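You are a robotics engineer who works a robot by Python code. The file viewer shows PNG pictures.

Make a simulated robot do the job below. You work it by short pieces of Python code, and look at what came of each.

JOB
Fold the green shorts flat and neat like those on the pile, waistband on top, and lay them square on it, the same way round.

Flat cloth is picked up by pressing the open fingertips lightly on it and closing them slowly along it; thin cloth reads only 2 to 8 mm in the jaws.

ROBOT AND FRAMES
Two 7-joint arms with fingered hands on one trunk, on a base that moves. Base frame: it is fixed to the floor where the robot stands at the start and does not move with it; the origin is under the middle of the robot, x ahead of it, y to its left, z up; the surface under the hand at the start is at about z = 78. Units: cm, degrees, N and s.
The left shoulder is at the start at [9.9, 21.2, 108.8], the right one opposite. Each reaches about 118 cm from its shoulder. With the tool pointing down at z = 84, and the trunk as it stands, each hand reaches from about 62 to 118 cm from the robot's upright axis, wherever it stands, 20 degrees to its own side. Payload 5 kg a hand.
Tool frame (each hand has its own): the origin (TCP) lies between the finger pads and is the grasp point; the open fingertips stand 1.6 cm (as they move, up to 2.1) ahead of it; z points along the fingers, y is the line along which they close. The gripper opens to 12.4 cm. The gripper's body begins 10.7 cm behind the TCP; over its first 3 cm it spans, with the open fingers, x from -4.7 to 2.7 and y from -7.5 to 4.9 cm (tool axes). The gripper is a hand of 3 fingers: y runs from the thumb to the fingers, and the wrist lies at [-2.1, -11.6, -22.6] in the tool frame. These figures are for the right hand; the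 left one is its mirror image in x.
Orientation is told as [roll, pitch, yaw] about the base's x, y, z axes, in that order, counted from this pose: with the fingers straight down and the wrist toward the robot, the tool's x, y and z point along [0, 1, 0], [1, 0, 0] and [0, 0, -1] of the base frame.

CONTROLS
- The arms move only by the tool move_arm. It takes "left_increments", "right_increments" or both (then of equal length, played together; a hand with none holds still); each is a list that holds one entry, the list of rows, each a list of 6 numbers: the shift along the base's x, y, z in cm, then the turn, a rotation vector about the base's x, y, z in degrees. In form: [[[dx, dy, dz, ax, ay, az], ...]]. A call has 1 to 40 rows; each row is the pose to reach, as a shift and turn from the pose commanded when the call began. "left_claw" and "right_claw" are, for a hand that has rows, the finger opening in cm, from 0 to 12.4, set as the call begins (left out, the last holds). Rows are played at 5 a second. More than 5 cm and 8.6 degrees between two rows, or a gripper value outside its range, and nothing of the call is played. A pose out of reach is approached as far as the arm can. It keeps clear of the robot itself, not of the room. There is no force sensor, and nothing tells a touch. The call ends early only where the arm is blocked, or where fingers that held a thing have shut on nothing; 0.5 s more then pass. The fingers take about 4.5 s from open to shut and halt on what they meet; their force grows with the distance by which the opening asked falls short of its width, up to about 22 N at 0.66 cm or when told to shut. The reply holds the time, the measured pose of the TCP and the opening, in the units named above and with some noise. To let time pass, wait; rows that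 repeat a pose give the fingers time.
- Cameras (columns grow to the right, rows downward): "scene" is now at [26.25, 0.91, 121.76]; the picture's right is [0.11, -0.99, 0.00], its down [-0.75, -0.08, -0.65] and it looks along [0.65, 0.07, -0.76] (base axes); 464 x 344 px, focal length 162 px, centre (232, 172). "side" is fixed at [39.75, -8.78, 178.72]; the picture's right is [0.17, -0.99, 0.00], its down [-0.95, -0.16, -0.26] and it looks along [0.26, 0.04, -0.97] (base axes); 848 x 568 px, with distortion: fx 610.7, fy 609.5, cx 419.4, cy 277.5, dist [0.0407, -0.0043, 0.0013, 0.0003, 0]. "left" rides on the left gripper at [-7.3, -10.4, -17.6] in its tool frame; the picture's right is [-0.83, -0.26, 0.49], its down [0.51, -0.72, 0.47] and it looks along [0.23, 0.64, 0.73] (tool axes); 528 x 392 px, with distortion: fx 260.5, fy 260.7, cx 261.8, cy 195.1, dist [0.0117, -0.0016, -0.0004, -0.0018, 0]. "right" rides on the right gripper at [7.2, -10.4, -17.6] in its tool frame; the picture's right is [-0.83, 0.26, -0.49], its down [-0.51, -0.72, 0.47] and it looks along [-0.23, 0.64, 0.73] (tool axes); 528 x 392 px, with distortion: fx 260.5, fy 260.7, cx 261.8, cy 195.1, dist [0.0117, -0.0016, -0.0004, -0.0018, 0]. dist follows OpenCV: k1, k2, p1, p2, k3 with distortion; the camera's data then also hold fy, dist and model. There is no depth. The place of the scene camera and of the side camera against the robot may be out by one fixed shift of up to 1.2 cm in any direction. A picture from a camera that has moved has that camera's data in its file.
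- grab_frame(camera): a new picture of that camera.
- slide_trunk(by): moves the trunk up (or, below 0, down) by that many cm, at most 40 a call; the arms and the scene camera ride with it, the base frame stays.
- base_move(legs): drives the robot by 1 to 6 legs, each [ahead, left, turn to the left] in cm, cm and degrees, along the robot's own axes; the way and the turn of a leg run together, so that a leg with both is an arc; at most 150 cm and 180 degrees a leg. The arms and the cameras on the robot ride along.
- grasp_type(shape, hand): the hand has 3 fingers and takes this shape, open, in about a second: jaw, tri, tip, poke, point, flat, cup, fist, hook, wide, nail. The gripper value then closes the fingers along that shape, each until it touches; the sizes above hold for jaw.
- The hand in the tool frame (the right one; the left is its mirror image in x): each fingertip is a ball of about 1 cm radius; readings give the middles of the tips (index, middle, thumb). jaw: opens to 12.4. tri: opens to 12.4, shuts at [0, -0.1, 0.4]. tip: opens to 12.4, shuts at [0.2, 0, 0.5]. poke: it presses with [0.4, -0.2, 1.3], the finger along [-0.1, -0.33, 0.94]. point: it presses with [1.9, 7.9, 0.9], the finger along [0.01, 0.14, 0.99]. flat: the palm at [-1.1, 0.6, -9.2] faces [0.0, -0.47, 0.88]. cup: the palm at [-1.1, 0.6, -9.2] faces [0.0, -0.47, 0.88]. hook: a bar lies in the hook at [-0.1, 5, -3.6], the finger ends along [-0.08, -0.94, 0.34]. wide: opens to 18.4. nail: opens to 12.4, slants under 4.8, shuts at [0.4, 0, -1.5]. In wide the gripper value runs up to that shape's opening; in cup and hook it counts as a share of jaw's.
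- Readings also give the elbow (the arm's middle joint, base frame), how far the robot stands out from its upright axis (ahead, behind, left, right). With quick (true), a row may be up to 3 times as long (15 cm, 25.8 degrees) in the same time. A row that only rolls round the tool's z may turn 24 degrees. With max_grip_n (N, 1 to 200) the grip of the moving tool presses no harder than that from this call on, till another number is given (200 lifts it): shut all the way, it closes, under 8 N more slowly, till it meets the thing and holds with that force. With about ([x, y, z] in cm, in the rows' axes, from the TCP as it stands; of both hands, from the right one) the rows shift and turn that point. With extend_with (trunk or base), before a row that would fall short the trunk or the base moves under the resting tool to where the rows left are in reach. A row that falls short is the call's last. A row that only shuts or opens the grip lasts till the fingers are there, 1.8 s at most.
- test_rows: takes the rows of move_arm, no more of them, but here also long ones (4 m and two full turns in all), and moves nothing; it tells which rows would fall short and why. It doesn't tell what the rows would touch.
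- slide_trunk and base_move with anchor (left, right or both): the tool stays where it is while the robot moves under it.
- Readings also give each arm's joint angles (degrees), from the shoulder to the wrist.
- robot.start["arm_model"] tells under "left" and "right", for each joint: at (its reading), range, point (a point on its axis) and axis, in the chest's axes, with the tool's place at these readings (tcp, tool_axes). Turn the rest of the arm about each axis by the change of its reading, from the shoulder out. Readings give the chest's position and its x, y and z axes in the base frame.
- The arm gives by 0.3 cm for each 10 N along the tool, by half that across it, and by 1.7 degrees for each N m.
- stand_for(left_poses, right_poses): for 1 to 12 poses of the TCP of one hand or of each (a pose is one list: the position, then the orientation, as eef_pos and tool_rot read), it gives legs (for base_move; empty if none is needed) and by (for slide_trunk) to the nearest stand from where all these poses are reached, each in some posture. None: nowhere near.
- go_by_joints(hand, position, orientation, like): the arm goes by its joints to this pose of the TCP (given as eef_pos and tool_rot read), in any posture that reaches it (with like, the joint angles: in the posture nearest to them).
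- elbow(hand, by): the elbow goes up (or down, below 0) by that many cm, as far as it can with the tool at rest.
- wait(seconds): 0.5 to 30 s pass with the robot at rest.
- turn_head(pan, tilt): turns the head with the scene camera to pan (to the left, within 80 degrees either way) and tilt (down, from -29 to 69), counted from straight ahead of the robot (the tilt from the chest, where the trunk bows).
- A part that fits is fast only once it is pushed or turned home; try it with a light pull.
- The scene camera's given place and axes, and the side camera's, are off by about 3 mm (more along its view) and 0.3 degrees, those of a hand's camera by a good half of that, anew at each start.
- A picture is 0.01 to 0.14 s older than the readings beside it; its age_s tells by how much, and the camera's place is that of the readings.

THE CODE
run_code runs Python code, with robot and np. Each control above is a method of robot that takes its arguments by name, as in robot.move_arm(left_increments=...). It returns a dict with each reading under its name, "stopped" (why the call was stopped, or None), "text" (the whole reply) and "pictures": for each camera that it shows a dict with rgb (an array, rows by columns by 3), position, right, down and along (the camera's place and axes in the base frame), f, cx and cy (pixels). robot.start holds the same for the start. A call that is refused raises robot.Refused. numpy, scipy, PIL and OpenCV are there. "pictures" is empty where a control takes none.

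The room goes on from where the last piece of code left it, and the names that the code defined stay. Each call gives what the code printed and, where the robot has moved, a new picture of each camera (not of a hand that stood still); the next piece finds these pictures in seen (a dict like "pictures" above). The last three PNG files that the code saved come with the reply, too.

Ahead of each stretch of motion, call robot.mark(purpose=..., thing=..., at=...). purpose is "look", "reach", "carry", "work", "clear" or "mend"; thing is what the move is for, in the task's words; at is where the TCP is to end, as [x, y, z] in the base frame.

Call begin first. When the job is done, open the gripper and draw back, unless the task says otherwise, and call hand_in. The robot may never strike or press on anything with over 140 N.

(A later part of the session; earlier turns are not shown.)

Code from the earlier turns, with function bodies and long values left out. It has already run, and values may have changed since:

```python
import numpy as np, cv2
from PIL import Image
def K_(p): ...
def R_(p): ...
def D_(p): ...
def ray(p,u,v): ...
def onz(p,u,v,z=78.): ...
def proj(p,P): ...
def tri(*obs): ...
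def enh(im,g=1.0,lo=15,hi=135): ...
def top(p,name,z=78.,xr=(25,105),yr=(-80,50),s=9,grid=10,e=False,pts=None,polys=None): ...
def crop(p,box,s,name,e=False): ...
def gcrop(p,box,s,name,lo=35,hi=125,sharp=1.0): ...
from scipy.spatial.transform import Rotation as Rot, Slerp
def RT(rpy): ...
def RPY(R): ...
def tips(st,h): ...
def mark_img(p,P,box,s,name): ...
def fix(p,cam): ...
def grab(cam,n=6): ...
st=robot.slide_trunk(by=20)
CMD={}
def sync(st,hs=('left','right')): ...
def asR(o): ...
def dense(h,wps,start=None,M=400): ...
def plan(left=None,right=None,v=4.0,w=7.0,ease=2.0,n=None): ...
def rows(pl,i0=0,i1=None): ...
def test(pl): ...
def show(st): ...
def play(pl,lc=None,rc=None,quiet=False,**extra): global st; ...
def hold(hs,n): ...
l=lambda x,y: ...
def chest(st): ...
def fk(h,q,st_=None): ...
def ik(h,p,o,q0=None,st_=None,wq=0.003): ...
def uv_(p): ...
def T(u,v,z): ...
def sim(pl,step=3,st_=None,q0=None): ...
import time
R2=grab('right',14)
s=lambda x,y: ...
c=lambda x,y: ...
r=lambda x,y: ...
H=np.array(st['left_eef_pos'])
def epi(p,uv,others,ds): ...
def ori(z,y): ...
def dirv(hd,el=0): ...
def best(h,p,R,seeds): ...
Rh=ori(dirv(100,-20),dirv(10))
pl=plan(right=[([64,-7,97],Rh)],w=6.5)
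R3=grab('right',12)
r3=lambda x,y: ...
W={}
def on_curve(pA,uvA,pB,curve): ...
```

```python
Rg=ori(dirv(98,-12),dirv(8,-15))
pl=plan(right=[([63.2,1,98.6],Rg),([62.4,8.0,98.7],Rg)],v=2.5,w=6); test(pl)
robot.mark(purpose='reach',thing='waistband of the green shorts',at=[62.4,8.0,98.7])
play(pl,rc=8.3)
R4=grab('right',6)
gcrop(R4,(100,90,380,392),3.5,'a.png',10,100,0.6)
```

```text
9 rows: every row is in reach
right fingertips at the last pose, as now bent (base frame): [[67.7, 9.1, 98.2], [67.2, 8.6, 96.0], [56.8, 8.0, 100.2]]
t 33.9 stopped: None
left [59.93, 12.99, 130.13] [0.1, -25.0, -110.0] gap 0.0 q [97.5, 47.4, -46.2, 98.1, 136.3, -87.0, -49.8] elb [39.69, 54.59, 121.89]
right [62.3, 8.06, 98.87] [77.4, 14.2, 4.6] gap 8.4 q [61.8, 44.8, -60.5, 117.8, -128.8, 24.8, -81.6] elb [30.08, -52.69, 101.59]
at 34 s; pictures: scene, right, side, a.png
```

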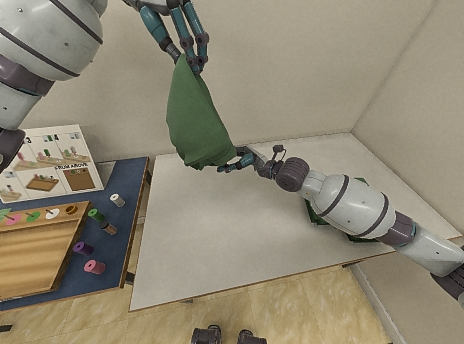

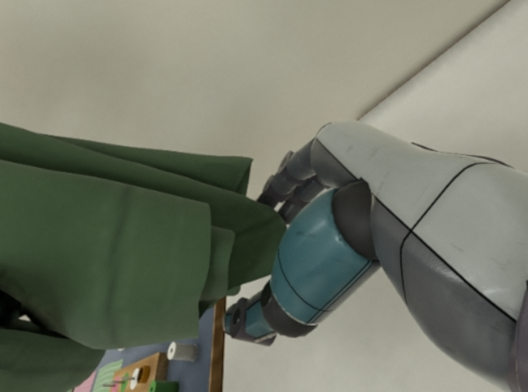

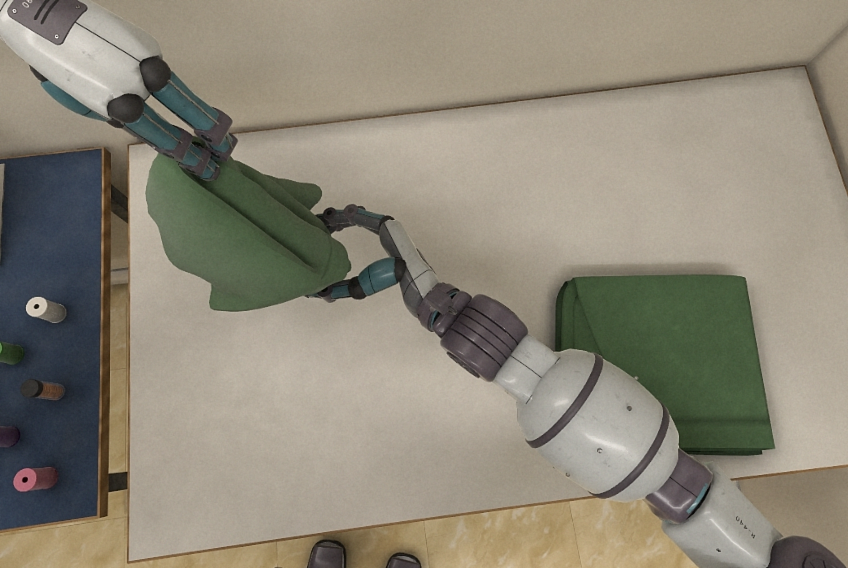

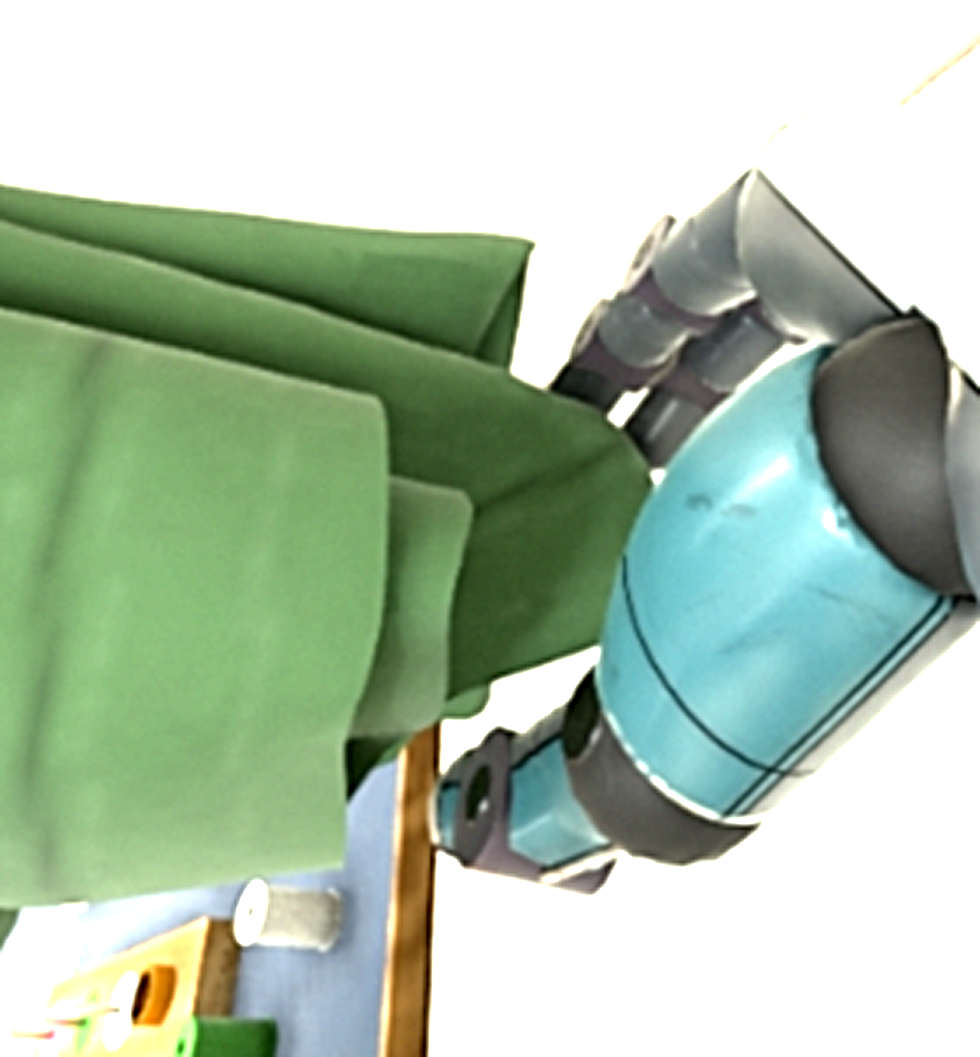

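```python
play(hold(['right'],3),rc=0)
print(st['right_fingertips'])
R4=grab('right',6)
gcrop(R4,(100,90,380,392),3.5,'a.png',10,100,0.6)
```

```text
t 38.0 stopped: None
left [59.92, 12.99, 130.13] [0.1, -25.0, -109.9] gap 0.0 q [97.5, 47.4, -46.2, 98.1, 136.4, -87.0, -49.8] elb [39.69, 54.59, 121.89]
right [62.3, 8.03, 98.88] [77.5, 14.2, 4.6] gap 0.0 q [61.8, 44.8, -60.5, 117.8, -128.8, 24.8, -81.5] elb [30.08, -52.69, 101.59]
[[1.19, 0.3, 0.51], [-1.6, 0.23, 0.31], [-0.02, -1.37, 0.47]]
at 38 s; pictures: scene, right, side, a.png
```

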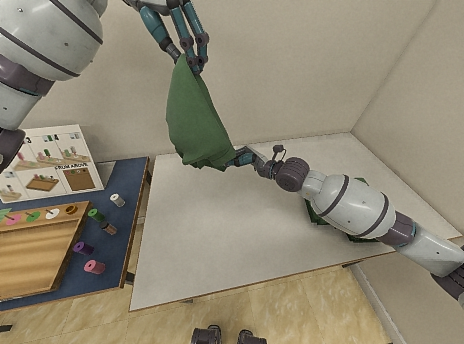

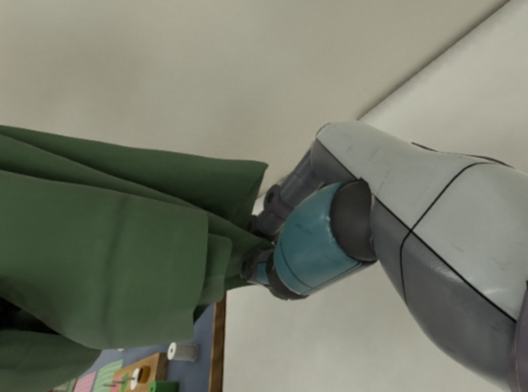

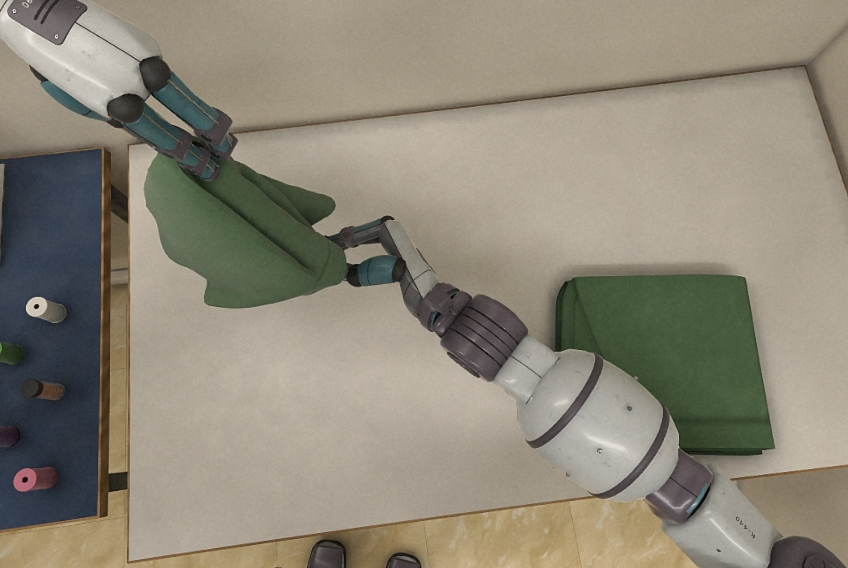

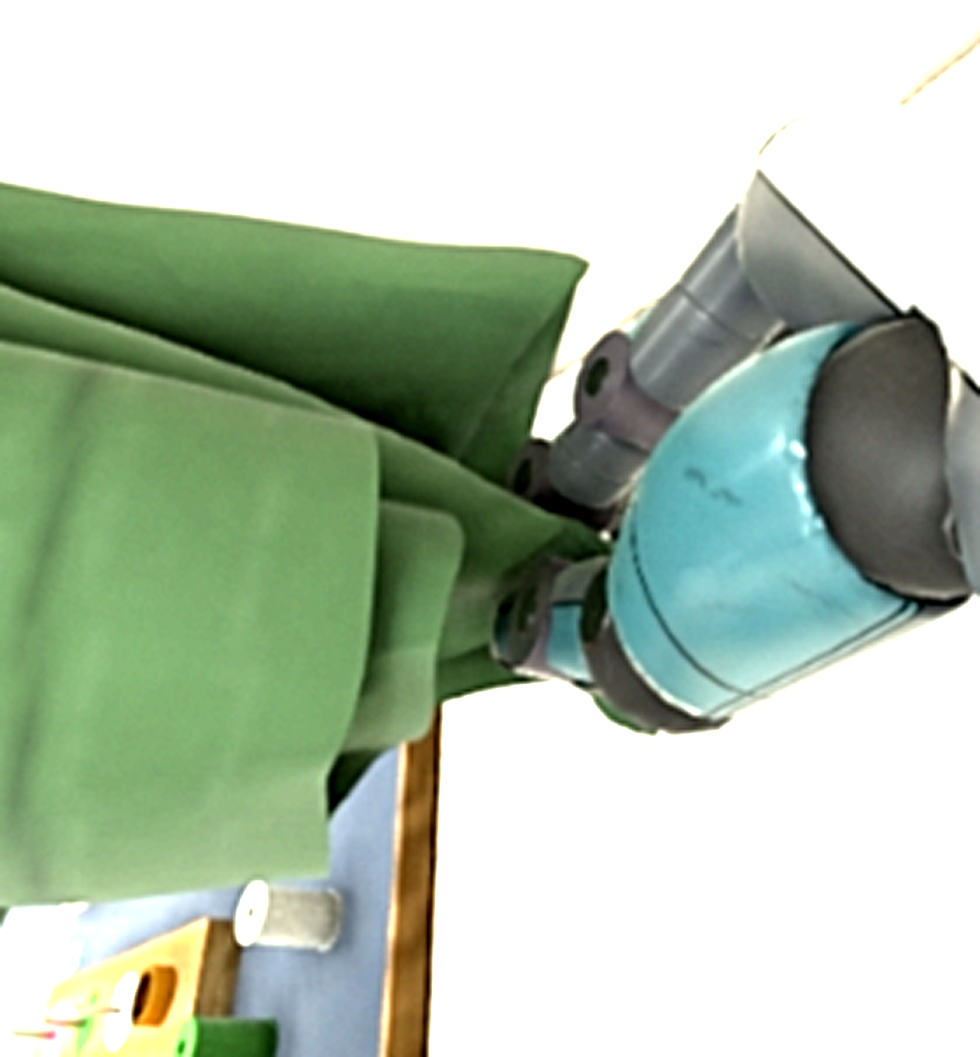

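```python
def hand(hd,el,roll,h='right'):
    # roll 0: fingers on top, thumb below; +90: handshake (index up)
    z=dirv(hd,el); up=dirv(hd,el+90); side=dirv(hd-90 if h=='right' else hd+90)
    a=np.radians(roll); return ori(z,up*np.cos(a)+side*np.sin(a))
for hd,el,ro in [(80,-35,60),(70,-40,30),(60,-45,0),(80,-45,0),(90,-45,0),(90,-45,-30),(90,-45,30)]:
    pl=plan(right=[([62,-8,110],hand(92,-20,90)),([62,-12,128],hand(85,-30,70)),([62,-2,148],hand(hd,el,ro))])
    print(hd,el,ro); sim(pl,40); test(pl)
```

```text
80 -35 60
right 0 [62.  7. 99.] [77. 14.  5.] q [  59.   45.  -56.  118. -125.   26.  -87.] err 0.0 0.0 elb [ 29. -53. 100.] wr [ 54. -16. 105.]
right 17 [ 62.  -2. 148.] [ 51. -24.   8.] q [ 106.   50.  -44.  123. -105.   56. -104.] err 0.0 0.0 elb [ 39. -56. 127.] wr [ 49. -23. 155.]
18 rows: every row is in reach
right fingertips at the last pose, as now bent (base frame): [[61.8, -0.8, 148.9], [62.7, -2.6, 147.0], [60.7, -1.8, 147.3]]
70 -40 30
right 0 [62.  7. 99.] [77. 14.  5.] q [  59.   45.  -56.  118. -125.   26.  -87.] err 0.0 0.0 elb [ 29. -53. 100.] wr [ 54. -16. 105.]
right 17 [ 62.  -2. 148.] [ 31. -42.  28.] q [ 106.   51.  -45.  122. -102.   47. -131.] err 0.0 0.0 elb [ 38. -57. 127.] wr [ 50. -24. 154.]
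18 rows: every row is in reach
right fingertips at the last pose, as now bent (base frame): [[61.4, -0.8, 148.6], [63.2, -2.7, 147.5], [61.1, -2.1, 146.9]]
60 -45 0
right 0 [62.  7. 99.] [77. 14.  5.] q [  59.   45.  -56.  118. -125.   26.  -87.] err 0.0 0.0 elb [ 29. -53. 100.] wr [ 54. -16. 105.]
right 20 [ 62.  -2. 148.] [  0. -45.  60.] q [ 104.   47.  -40.  118.  -92.   51. -165.] err 0.0 0.0 elb [ 40. -55. 126.] wr [ 52. -24. 156.]
21 rows: every row is in reach
right fingertips at the last pose, as now bent (base frame): [[61.1, -0.8, 148.1], [63.4, -2.5, 148.1], [61.5, -2.5, 146.9]]
80 -45 0
right 0 [62.  7. 99.] [77. 14.  5.] q [  59.   45.  -56.  118. -125.   26.  -87.] err 0.0 0.0 elb [ 29. -53. 100.] wr [ 54. -16. 105.]
right 21 [ 62.  -2. 148.] [  0. -45.  80.] q [  91.   23.  -14.  113.  -90.   78. -172.] err 2.8 9.8 elb [ 48. -39. 115.] wr [ 55. -25. 157.]
22 rows: every row is in reach
right fingertips at the last pose, as now bent (base frame): [[60.8, -1.2, 148.1], [63.5, -1.9, 148.1], [61.8, -2.6, 146.9]]
90 -45 0
right 0 [62.  7. 99.] [77. 14.  5.] q [  59.   45.  -56.  118. -125.   26.  -87.] err 0.0 0.0 elb [ 29. -53. 100.] wr [ 54. -16. 105.]
right 22 [ 62.  -2. 148.] [ -0. -45.  90.] q [ 159.   49. -119.  101. -164.  -46.  -79.] err 0.0 0.0 elb [ 31. -55. 152.] wr [ 64. -26. 156.]
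23 rows: every row is in reach
right fingertips at the last pose, as now bent (base frame): [[60.7, -1.4, 148.1], [63.5, -1.6, 148.1], [61.9, -2.6, 146.9]]
90 -45 -30
right 0 [62.  7. 99.] [77. 14.  5.] q [  59.   45.  -56.  118. -125.   26.  -87.] err 0.0 0.0 elb [ 29. -53. 100.] wr [ 54. -16. 105.]
right 26 [ 62.  -2. 148.] [-27. -38. 129.] q [ 155.   42. -117.   90. -164.  -68. -102.] err 0.0 0.0 elb [ 35. -51. 153.] wr [ 70. -24. 158.]
27 rows: every row is in reach
right fingertips at the last pose, as now bent (base frame): [[60.6, -1.8, 147.7], [63.1, -1.1, 148.7], [62.6, -2.5, 147.0]]
90 -45 30
right 0 [62.  7. 99.] [77. 14.  5.] q [  59.   45.  -56.  118. -125.   26.  -87.] err 0.0 0.0 elb [ 29. -53. 100.] wr [ 54. -16. 105.]
right 18 [ 62.  -2. 148.] [ 27. -38.  51.] q [  96.   36.  -26.  109.  -81.   66. -162.] err 0.0 0.0 elb [ 45. -48. 120.] wr [ 58. -26. 156.]
19 rows: every row is in reach
right fingertips at the last pose, as now bent (base frame): [[61.0, -1.0, 148.5], [63.3, -2.2, 147.5], [61.2, -2.5, 147.0]]
at 38 s; pictures: scene, side
```

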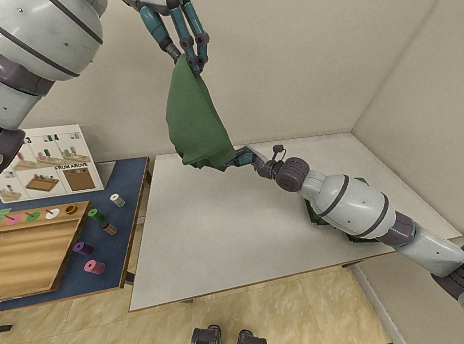

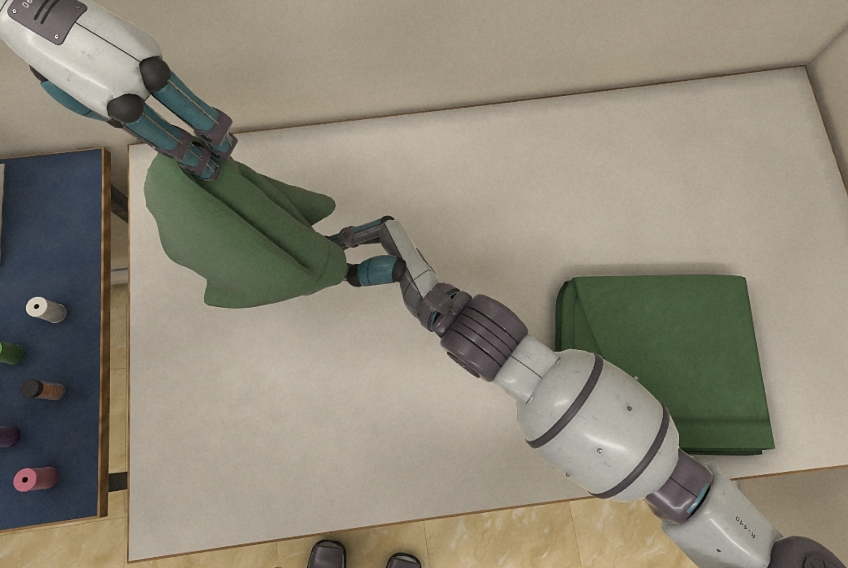

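```python
Rl=CMD['left'][1]
pl=plan(right=[([62,-6,108],hand(92,-20,85)),([62,-11,126],hand(86,-28,65)),([62,-3,142],hand(80,-35,40))],
        left=[([60,13,128],Rl),([59.5,15,124],Rl),([59,16,119],Rl)],v=3.8)
print([round(float(np.linalg.norm(a[0]-b[0])),1) for a,b in zip(pl['left'],pl['right'])])
robot.mark(purpose='work',thing='green shorts',at=[62,-3,142])
play(pl)
```

```text
[31.6, 31.0, 30.3, 29.5, 28.6, 27.3, 26.1, 25.4, 25.3, 25.6, 26.2, 26.8, 27.4, 28.0, 28.9, 29.7, 30.0]
t 42.2 stopped: None
left [58.87, 15.92, 119.32] [0.4, -25.3, -110.1] gap 0.0 q [86.3, 53.0, -45.9, 102.3, 134.5, -84.6, -59.0] elb [34.7, 57.81, 117.09]
right [61.85, -2.85, 142.11] [42.3, -39.1, 24.6] gap 0.0 q [109.4, 60.5, -60.6, 124.0, -94.1, 28.5, -131.5] elb [32.2, -61.3, 128.8]
at 42 s; pictures: scene, right, left, side
```

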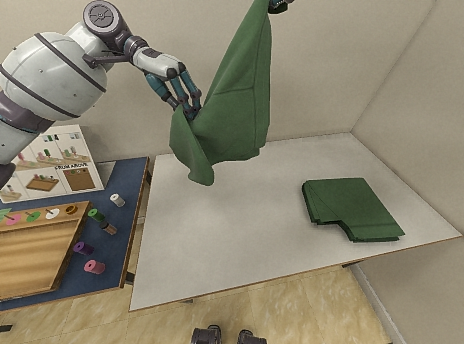

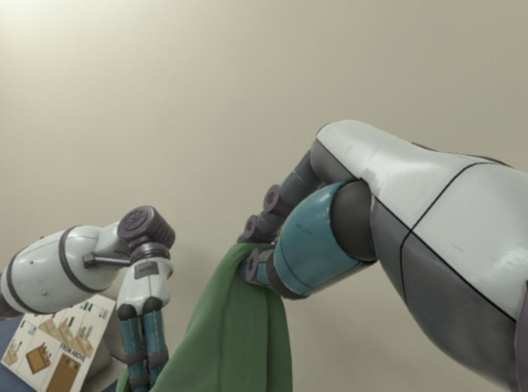

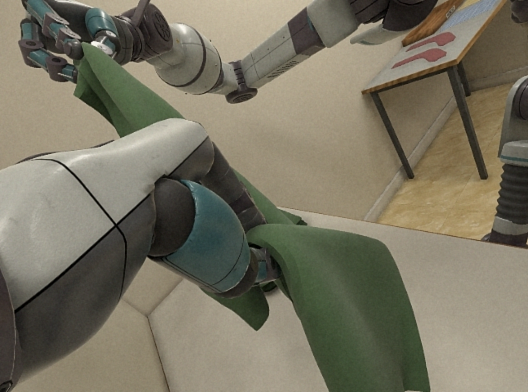

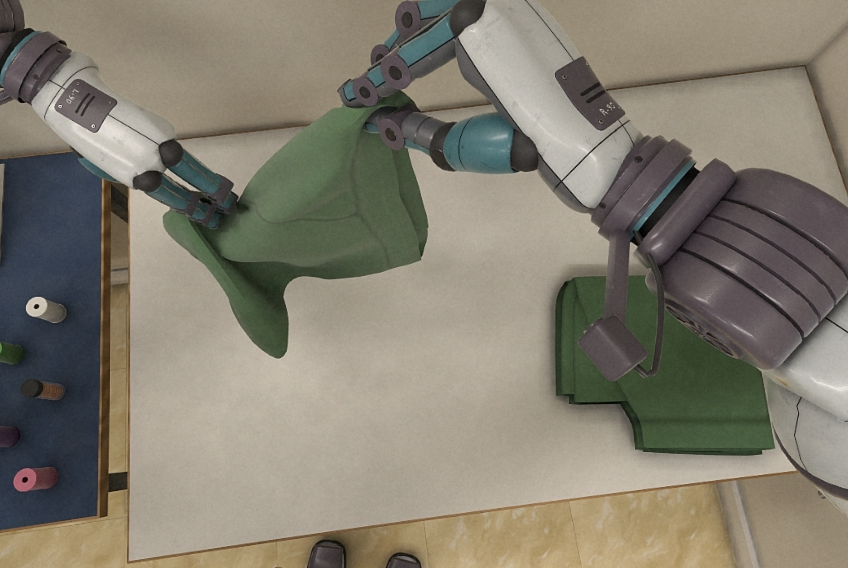

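```python
Rr=CMD['right'][1]
pl=plan(right=[([62,-3,143],Rr),([63,-1,150],Rr)],
        left=[([59,17.5,121],Rl),([57,28,122],hand(-75,-35,45,'left'))],v=3.5,w=6)
sim({'left':pl['left']},4)
pl={h:[CMD[h]]*2+L for h,L in pl.items()}
robot.mark(purpose='clear',thing='green shorts',at=[57,28,122])
play(pl,lc=8.5)
time.sleep(2.5)
sd=grab('side',8); sc=grab('scene',14); L3=grab('left',8)
gcrop(sc,(190,0,320,230),5,'a.png',15,125,0.5)
Image.fromarray(L3['rgb']).resize((1056,784),Image.BICUBIC).save('b.png')
```

```text
left 0 [ 59.  16. 120.] [   0.  -25. -110.] q [ 85.  52. -43. 102. 133. -87. -58.] err 0.0 0.0 elb [ 35.  57. 116.] wr [ 68.  35. 135.]
left 4 [ 59.  21. 122.] [ -7. -33. -91.] q [ 72.  57. -28. 104. 134. -80. -48.] err 0.0 0.0 elb [ 29.  60. 113.] wr [ 64.  43. 134.]
left 8 [ 58.  25. 122.] [-20. -39. -64.] q [ 52.  57.  -6. 110. 129. -70. -32.] err 0.0 0.0 elb [ 22.  61. 108.] wr [ 58.  49. 131.]
left 12 [ 58.  27. 122.] [-35. -39. -36.] q [ 35.  54.  12. 119. 117. -60. -12.] err 0.0 0.0 elb [ 15.  60. 103.] wr [ 50.  51. 128.]
left 16 [ 57.  28. 122.] [-45. -35. -15.] q [ 25.  52.  21. 127. 103. -52.   8.] err 0.0 0.0 elb [ 11.  60. 100.] wr [ 44.  49. 127.]
t 48.5 stopped: None
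left [56.88, 28.0, 122.13] [-45.2, -35.4, -15.0] gap 8.56 q [23.4, 54.7, 21.3, 126.9, 105.4, -49.1, 7.4] elb [9.59, 60.99, 102.1]
right [62.92, -1.01, 150.22] [42.7, -39.0, 23.9] gap 0.0 q [116.8, 54.6, -59.0, 117.9, -91.7, 35.0, -129.2] elb [36.0, -58.41, 132.49]
at 53 s; pictures: scene, right, left, side, a.png, b.png
```

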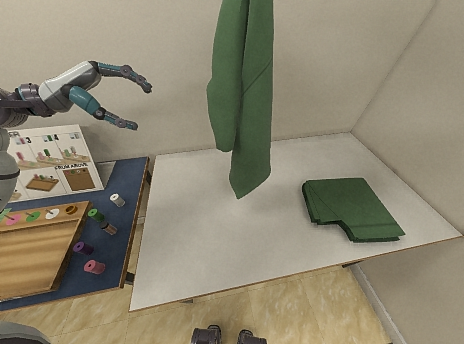

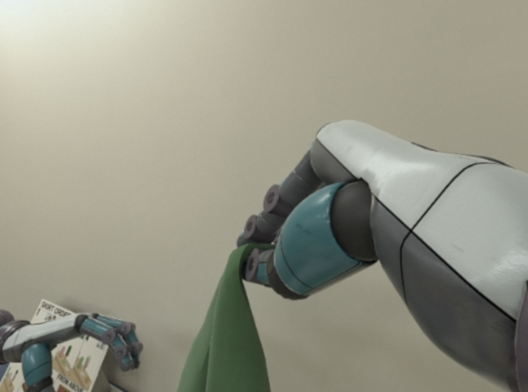

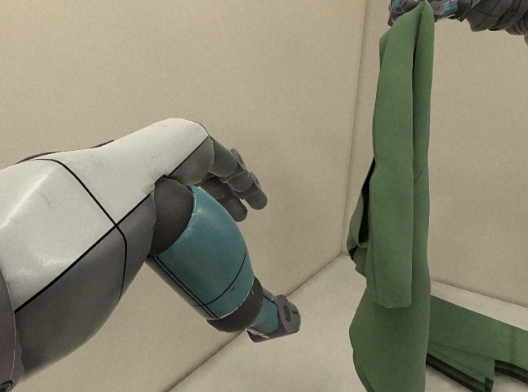

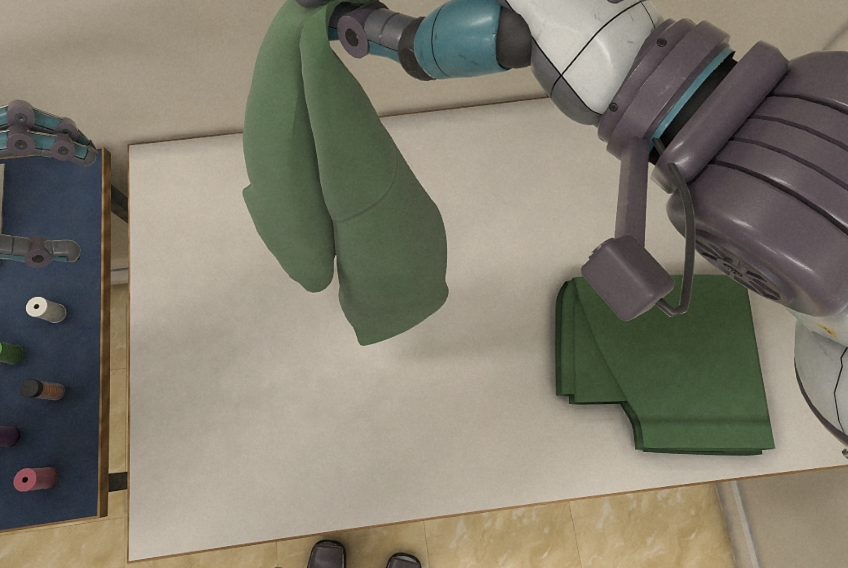

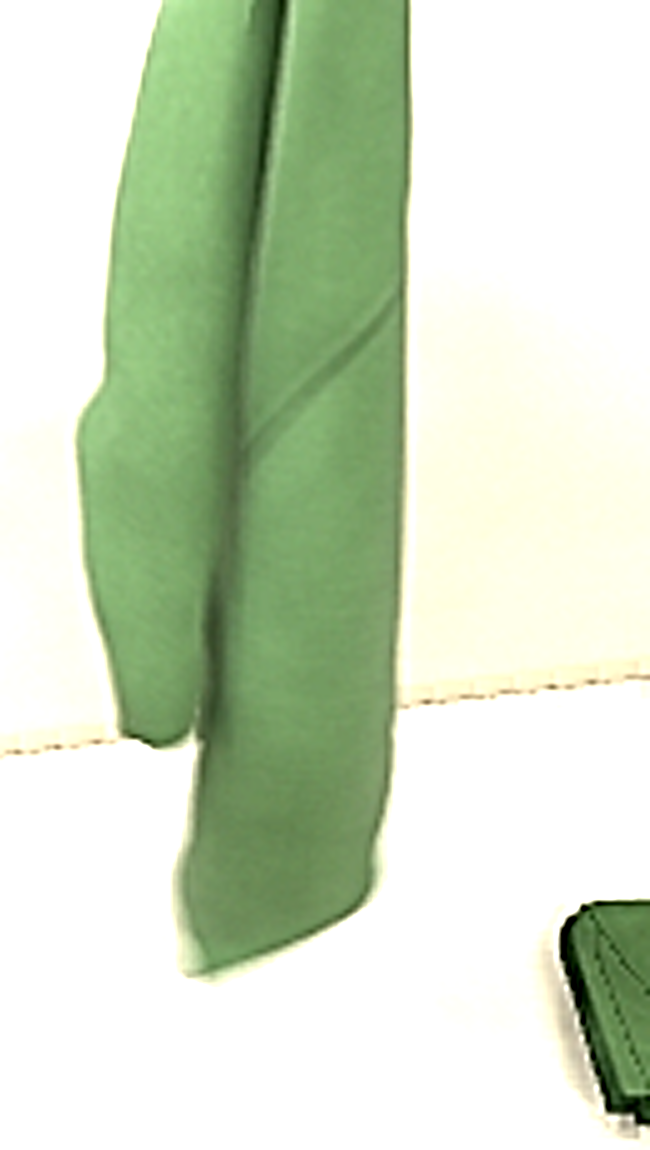

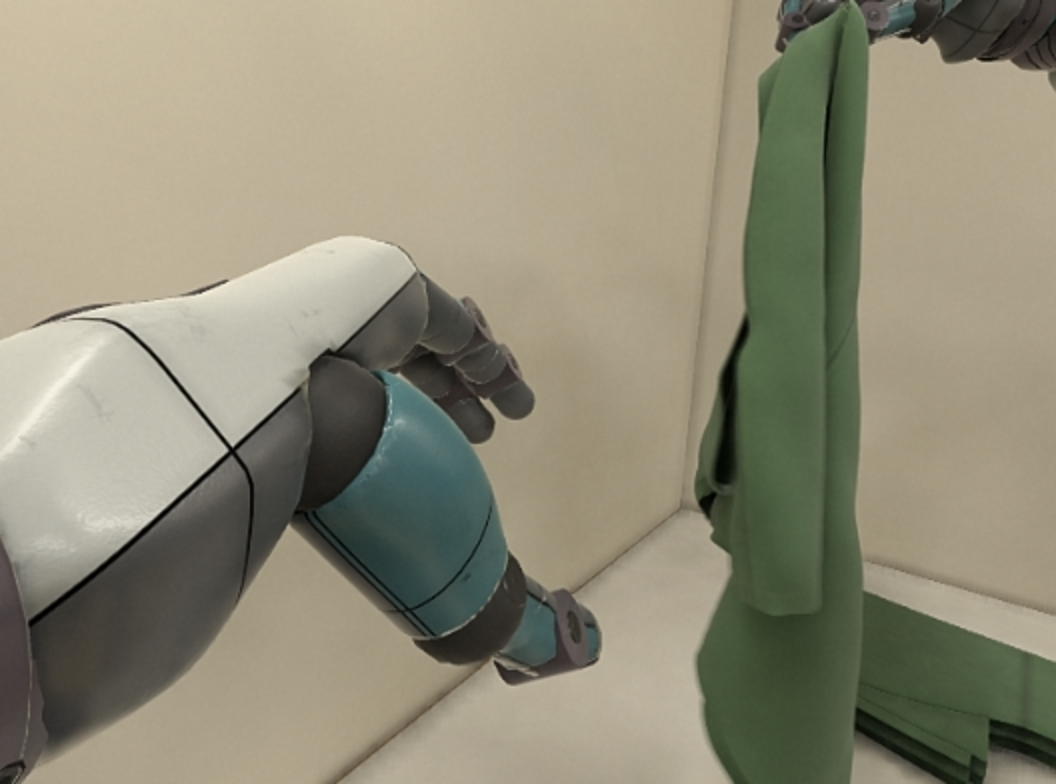

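```python
time.sleep(2)
L3=grab('left',16); sd=grab('side',6); sc=grab('scene',10)
gcrop(L3,(330,130,450,330),6,'a.png',10,115,0.6)
gcrop(L3,(360,0,480,130),7,'b.png',10,125,0.6)
for uv in [(349,247),(365,275),(372,160)]:
    d=ray(L3,*uv); print(uv,[(L3['position']+d*t).round(1).tolist() for t in (45,50,55,60,65)])
```

```text
(349, 247) [[64.3, 5.0, 115.3], [67.0, 1.1, 113.6], [69.6, -2.9, 111.9], [72.2, -6.8, 110.2], [74.8, -10.7, 108.6]]
(365, 275) [[61.2, 4.7, 111.8], [63.5, 0.8, 109.7], [65.7, -3.2, 107.6], [68.0, -7.1, 105.6], [70.3, -11.1, 103.5]]
(372, 160) [[64.2, 1.7, 129.2], [66.8, -2.5, 129.1], [69.3, -6.8, 129.0], [71.9, -11.1, 128.8], [74.5, -15.4, 128.7]]
at 57 s; pictures: a.png, b.png
```

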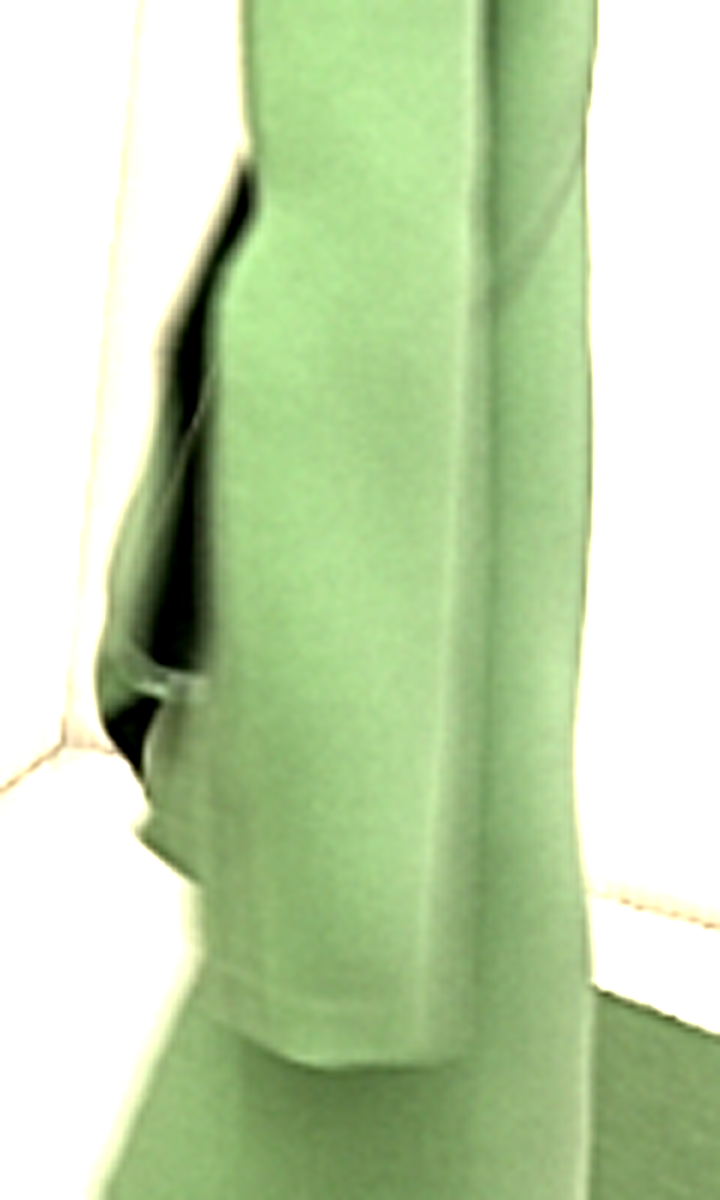

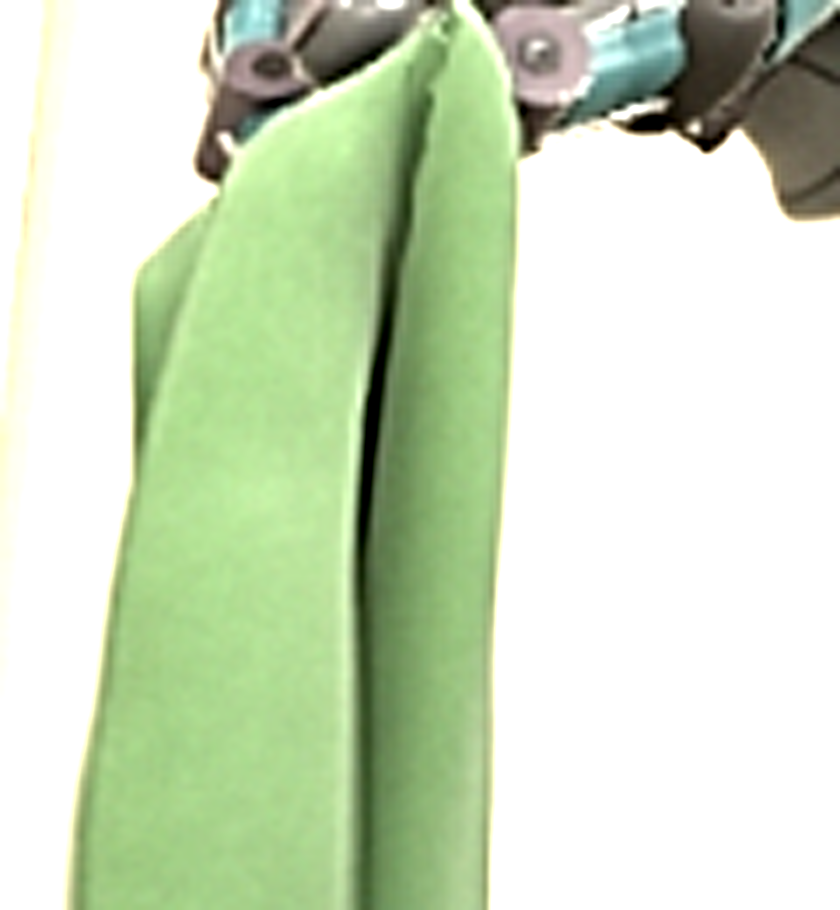

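```python
def yawed(R,a): return Rot.from_euler('z',a,degrees=True).as_matrix()@R
for a in (40,55,70):
    pl=plan(right=[([58,-2,150],yawed(CMD['right'][1],a))]); print(a); sim(pl,4); 
for hd in(-100,-120,-135):
    pl=plan(left=[([66,19,116],hand(hd,-15,90,'left'))]); sim(pl,40)
```

```text
40
right 0 [ 63.  -1. 150.] [ 43. -39.  26.] q [ 114.   54.  -56.  117.  -88.   36. -134.] err 0.0 0.0 elb [ 37. -58. 131.] wr [ 54. -24. 155.]
right 4 [ 60.  -2. 150.] [ 43. -39.  51.] q [  93.   33.  -24.  106.  -69.   64. -163.] err 0.0 0.0 elb [ 46. -46. 118.] wr [ 61. -27. 155.]
right 7 [ 58.  -2. 150.] [ 43. -39.  64.] q [  90.   19.  -12.  100.  -67.   82. -166.] err 0.0 0.0 elb [ 49. -36. 114.] wr [ 65. -26. 155.]
55
right 0 [ 63.  -1. 150.] [ 43. -39.  26.] q [ 114.   54.  -56.  117.  -88.   36. -134.] err 0.0 0.0 elb [ 37. -58. 131.] wr [ 54. -24. 155.]
right 4 [ 60.  -2. 150.] [ 43. -39.  52.] q [  93.   32.  -24.  104.  -68.   66. -164.] err 0.0 0.0 elb [ 46. -45. 118.] wr [ 62. -26. 155.]
right 8 [ 58.  -2. 150.] [ 43. -39.  78.] q [  92.   12.  -10.   91.  -61.   92. -172.] err 0.0 0.0 elb [ 51. -31. 115.] wr [ 71. -24. 155.]
right 9 [ 58.  -2. 150.] [ 43. -39.  79.] q [  92.    9.   -8.   90.  -62.   95. -171.] err 0.0 0.0 elb [ 51. -29. 115.] wr [ 71. -23. 155.]
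70
right 0 [ 63.  -1. 150.] [ 43. -39.  26.] q [ 115.   54.  -57.  117.  -88.   36. -134.] err 0.0 0.0 elb [ 37. -58. 131.] wr [ 54. -24. 155.]
right 4 [ 61.  -1. 150.] [ 43. -39.  50.] q [  94.   33.  -25.  105.  -69.   63. -163.] err 0.0 0.0 elb [ 46. -46. 118.] wr [ 62. -26. 155.]
right 8 [ 59.  -2. 150.] [ 43. -39.  75.] q [  92.   12.  -10.   90.  -63.   92. -172.] err 0.0 0.0 elb [ 51. -31. 115.] wr [ 71. -24. 155.]
right 12 [ 58.  -2. 150.] [ 43. -39.  94.] q [  95.   -1.   -1.   81.  -59.  109. -172.] err 0.0 0.0 elb [ 53. -20. 117.] wr [ 76. -19. 155.]
left 0 [ 57.  28. 122.] [-47. -34. -14.] q [ 25.  53.  20. 126. 104. -51.   9.] err 0.0 0.0 elb [ 10.  60. 101.] wr [ 45.  49. 127.]
left 8 [ 66.  19. 116.] [-75.   0. -10.] q [ 44.  45.  -5. 112. 102. -58.  41.] err 0.0 0.0 elb [22. 55. 98.] wr [ 58.  43. 120.]
left 0 [ 57.  28. 122.] [-46. -34. -15.] q [ 26.  53.  20. 126. 104. -51.   9.] err 0.0 0.0 elb [ 11.  60. 101.] wr [ 45.  49. 127.]
left 9 [ 66.  19. 116.] [-75.  -0. -30.] q [ 55.  40. -10.  98. 115. -77.  27.] err 0.0 0.0 elb [29. 52. 99.] wr [ 67.  44. 120.]
left 0 [ 57.  28. 122.] [-46. -34. -16.] q [ 26.  53.  20. 126. 105. -52.   8.] err 0.0 0.0 elb [ 11.  60. 101.] wr [ 45.  49. 127.]
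left 10 [ 66.  19. 116.] [-75.   0. -45.] q [ 64.  38. -17.  87. 122. -90.  19.] err 0.0 0.0 elb [ 34.  50. 102.] wr [ 74.  43. 120.]
at 57 s; pictures: none, as the robot has not moved
```

```python
pl=plan(right=[([58,-3,150],yawed(CMD['right'][1],45))],left=[([66,19,117],hand(-110,-15,90,'left'))],w=4.5,ease=3)
robot.mark(purpose='reach',thing='waistband of the green shorts',at=[66,19,117])
play(pl)
time.sleep(2.5)
L4=grab('left',4);time.sleep(2.5)
L4=grab('left',12); sd=grab('side',6); sc=grab('scene',10)
gcrop(L4,(250,60,528,392),3.5,'a.png',10,115,0.6)
```

```text
t 60.3 stopped: None
left [65.91, 19.04, 117.23] [-75.2, 0.2, -20.1] gap 8.56 q [52.3, 50.0, -14.6, 105.2, 116.5, -60.9, 30.7] elb [24.5, 57.19, 103.01]
right [57.88, -3.02, 150.24] [42.9, -39.2, 68.9] gap 0.0 q [92.6, 24.0, -18.2, 96.7, -57.2, 79.2, -172.4] elb [48.59, -39.61, 116.59]
at 65 s; pictures: scene, right, left, side, a.png
```

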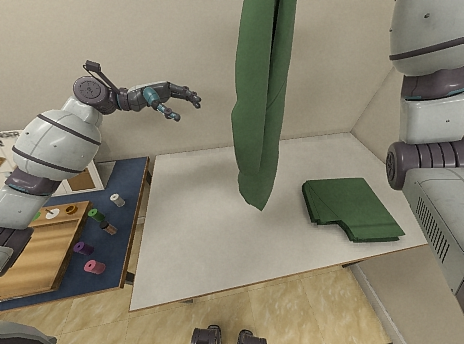

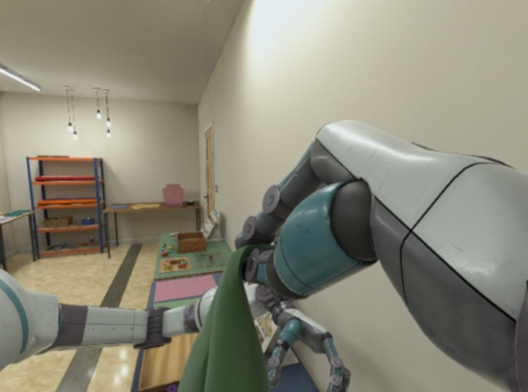

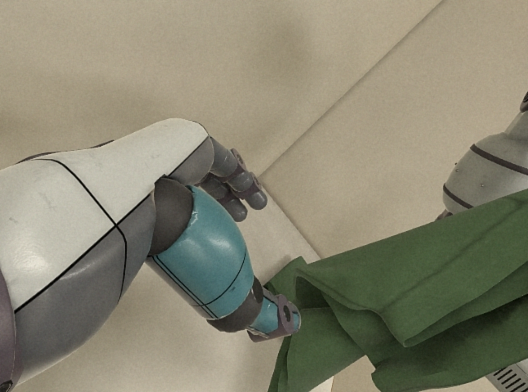

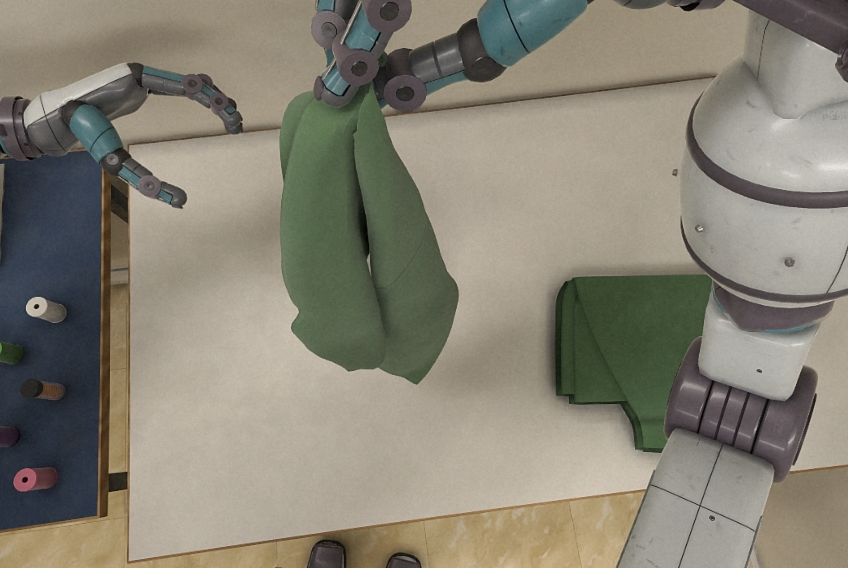

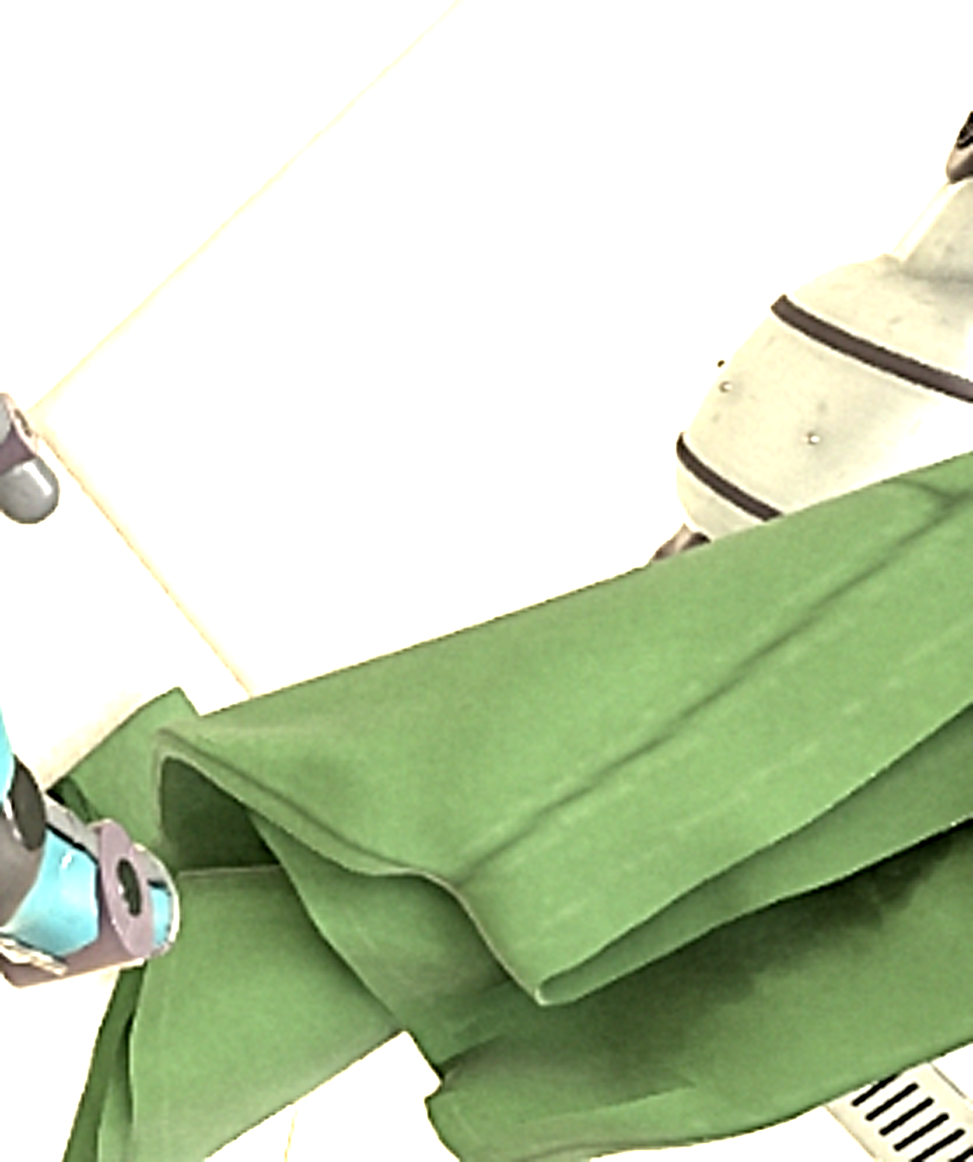

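```python
l4=lambda x,y:(250+x/3.5-.5,60+y/3.5-.5)
H=np.array(st['right_eef_pos'])
oth=[(sc,np.array([0,0]),1),(sd,np.array([0,0]),1)]
for k,uv in {'W2':l4(540,1000),'lineend':l4(455,885),'bend':l4(165,735),'edge':l4(965,708),'line':l4(950,500)}.items():
    print(k); epi(L4,uv,oth,[26,29,32,35,38,41])
print(L4['position'])
gcrop(sc,(215,40,310,215),6,'a.png',15,125,0.5)
gcrop(sd,(260,60,400,390),3.5,'b.png',25,135,0.5)
```

```text
W2
    26 [ 54.5  13.3 120.8] dH 33.8 [[193.0, 121.0], [213.0, 254.0]]
    29 [ 53.7  10.5 119.9] dH 33.5 [[204.0, 126.0], [241.0, 269.0]]
    32 [ 53.    7.8 118.9] dH 33.5 [[215.0, 132.0], [269.0, 283.0]]
    35 [ 52.2   5.  118. ] dH 33.7 [[226.0, 138.0], [296.0, 297.0]]
    38 [ 51.4   2.3 117.1] dH 34.2 [[237.0, 144.0], [322.0, 311.0]]
    41 [ 50.6  -0.4 116.1] dH 35.0 [[248.0, 150.0], [348.0, 325.0]]
lineend
    26 [ 57.2  12.8 120.5] dH 33.7 [[198.0, 116.0], [226.0, 231.0]]
    29 [ 56.7  10.  119.5] dH 33.4 [[209.0, 121.0], [255.0, 243.0]]
    32 [ 56.2   7.2 118.6] dH 33.3 [[220.0, 126.0], [283.0, 255.0]]
    35 [ 55.7   4.4 117.6] dH 33.5 [[230.0, 131.0], [310.0, 266.0]]
    38 [ 55.2   1.6 116.6] dH 34.0 [[241.0, 136.0], [337.0, 278.0]]
    41 [ 54.7  -1.2 115.7] dH 34.8 [[251.0, 141.0], [364.0, 289.0]]
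bend
    26 [ 63.6  14.2 116.5] dH 38.3 [[201.0, 117.0], [238.0, 186.0]]
    29 [ 63.9  11.6 115.1] dH 38.5 [[210.0, 121.0], [266.0, 193.0]]
    32 [ 64.1   9.  113.7] dH 39.0 [[219.0, 125.0], [292.0, 199.0]]
    35 [ 64.4   6.3 112.3] dH 39.6 [[228.0, 129.0], [318.0, 205.0]]
    38 [ 64.6   3.7 110.9] dH 40.5 [[236.0, 133.0], [342.0, 211.0]]
    41 [ 64.9   1.1 109.4] dH 41.6 [[244.0, 136.0], [366.0, 217.0]]
edge
    26 [ 55.9  11.7 130.9] dH 24.4 [[194.0, 73.0], [195.0, 205.0]]
    29 [ 55.2   8.8 131.1] dH 22.6 [[207.0, 73.0], [227.0, 217.0]]
    32 [ 54.6   5.8 131.3] dH 21.1 [[221.0, 73.0], [260.0, 229.0]]
    35 [ 54.    2.9 131.6] dH 20.0 [[236.0, 74.0], [293.0, 241.0]]
    38 [ 53.3  -0.  131.8] dH 19.2 [[252.0, 74.0], [327.0, 253.0]]
    41 [ 52.7  -2.9 132. ] dH 18.9 [[269.0, 75.0], [362.0, 266.0]]
line
    26 [ 59.2  11.5 133.3] dH 22.4 [[197.0, 54.0], [198.0, 156.0]]
    29 [ 58.9   8.5 133.8] dH 20.1 [[211.0, 51.0], [231.0, 162.0]]
    32 [ 58.7   5.6 134.3] dH 18.1 [[225.0, 49.0], [266.0, 168.0]]
    35 [ 58.4   2.7 134.8] dH 16.5 [[240.0, 46.0], [301.0, 174.0]]
    38 [ 58.2  -0.3 135.3] dH 15.2 [[256.0, 44.0], [337.0, 180.0]]
    41 [ 57.9  -3.2 135.8] dH 14.4 [[273.0, 41.0], [374.0, 186.0]]
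[ 61.4   37.01 128.85]
at 65 s; pictures: a.png, b.png
```

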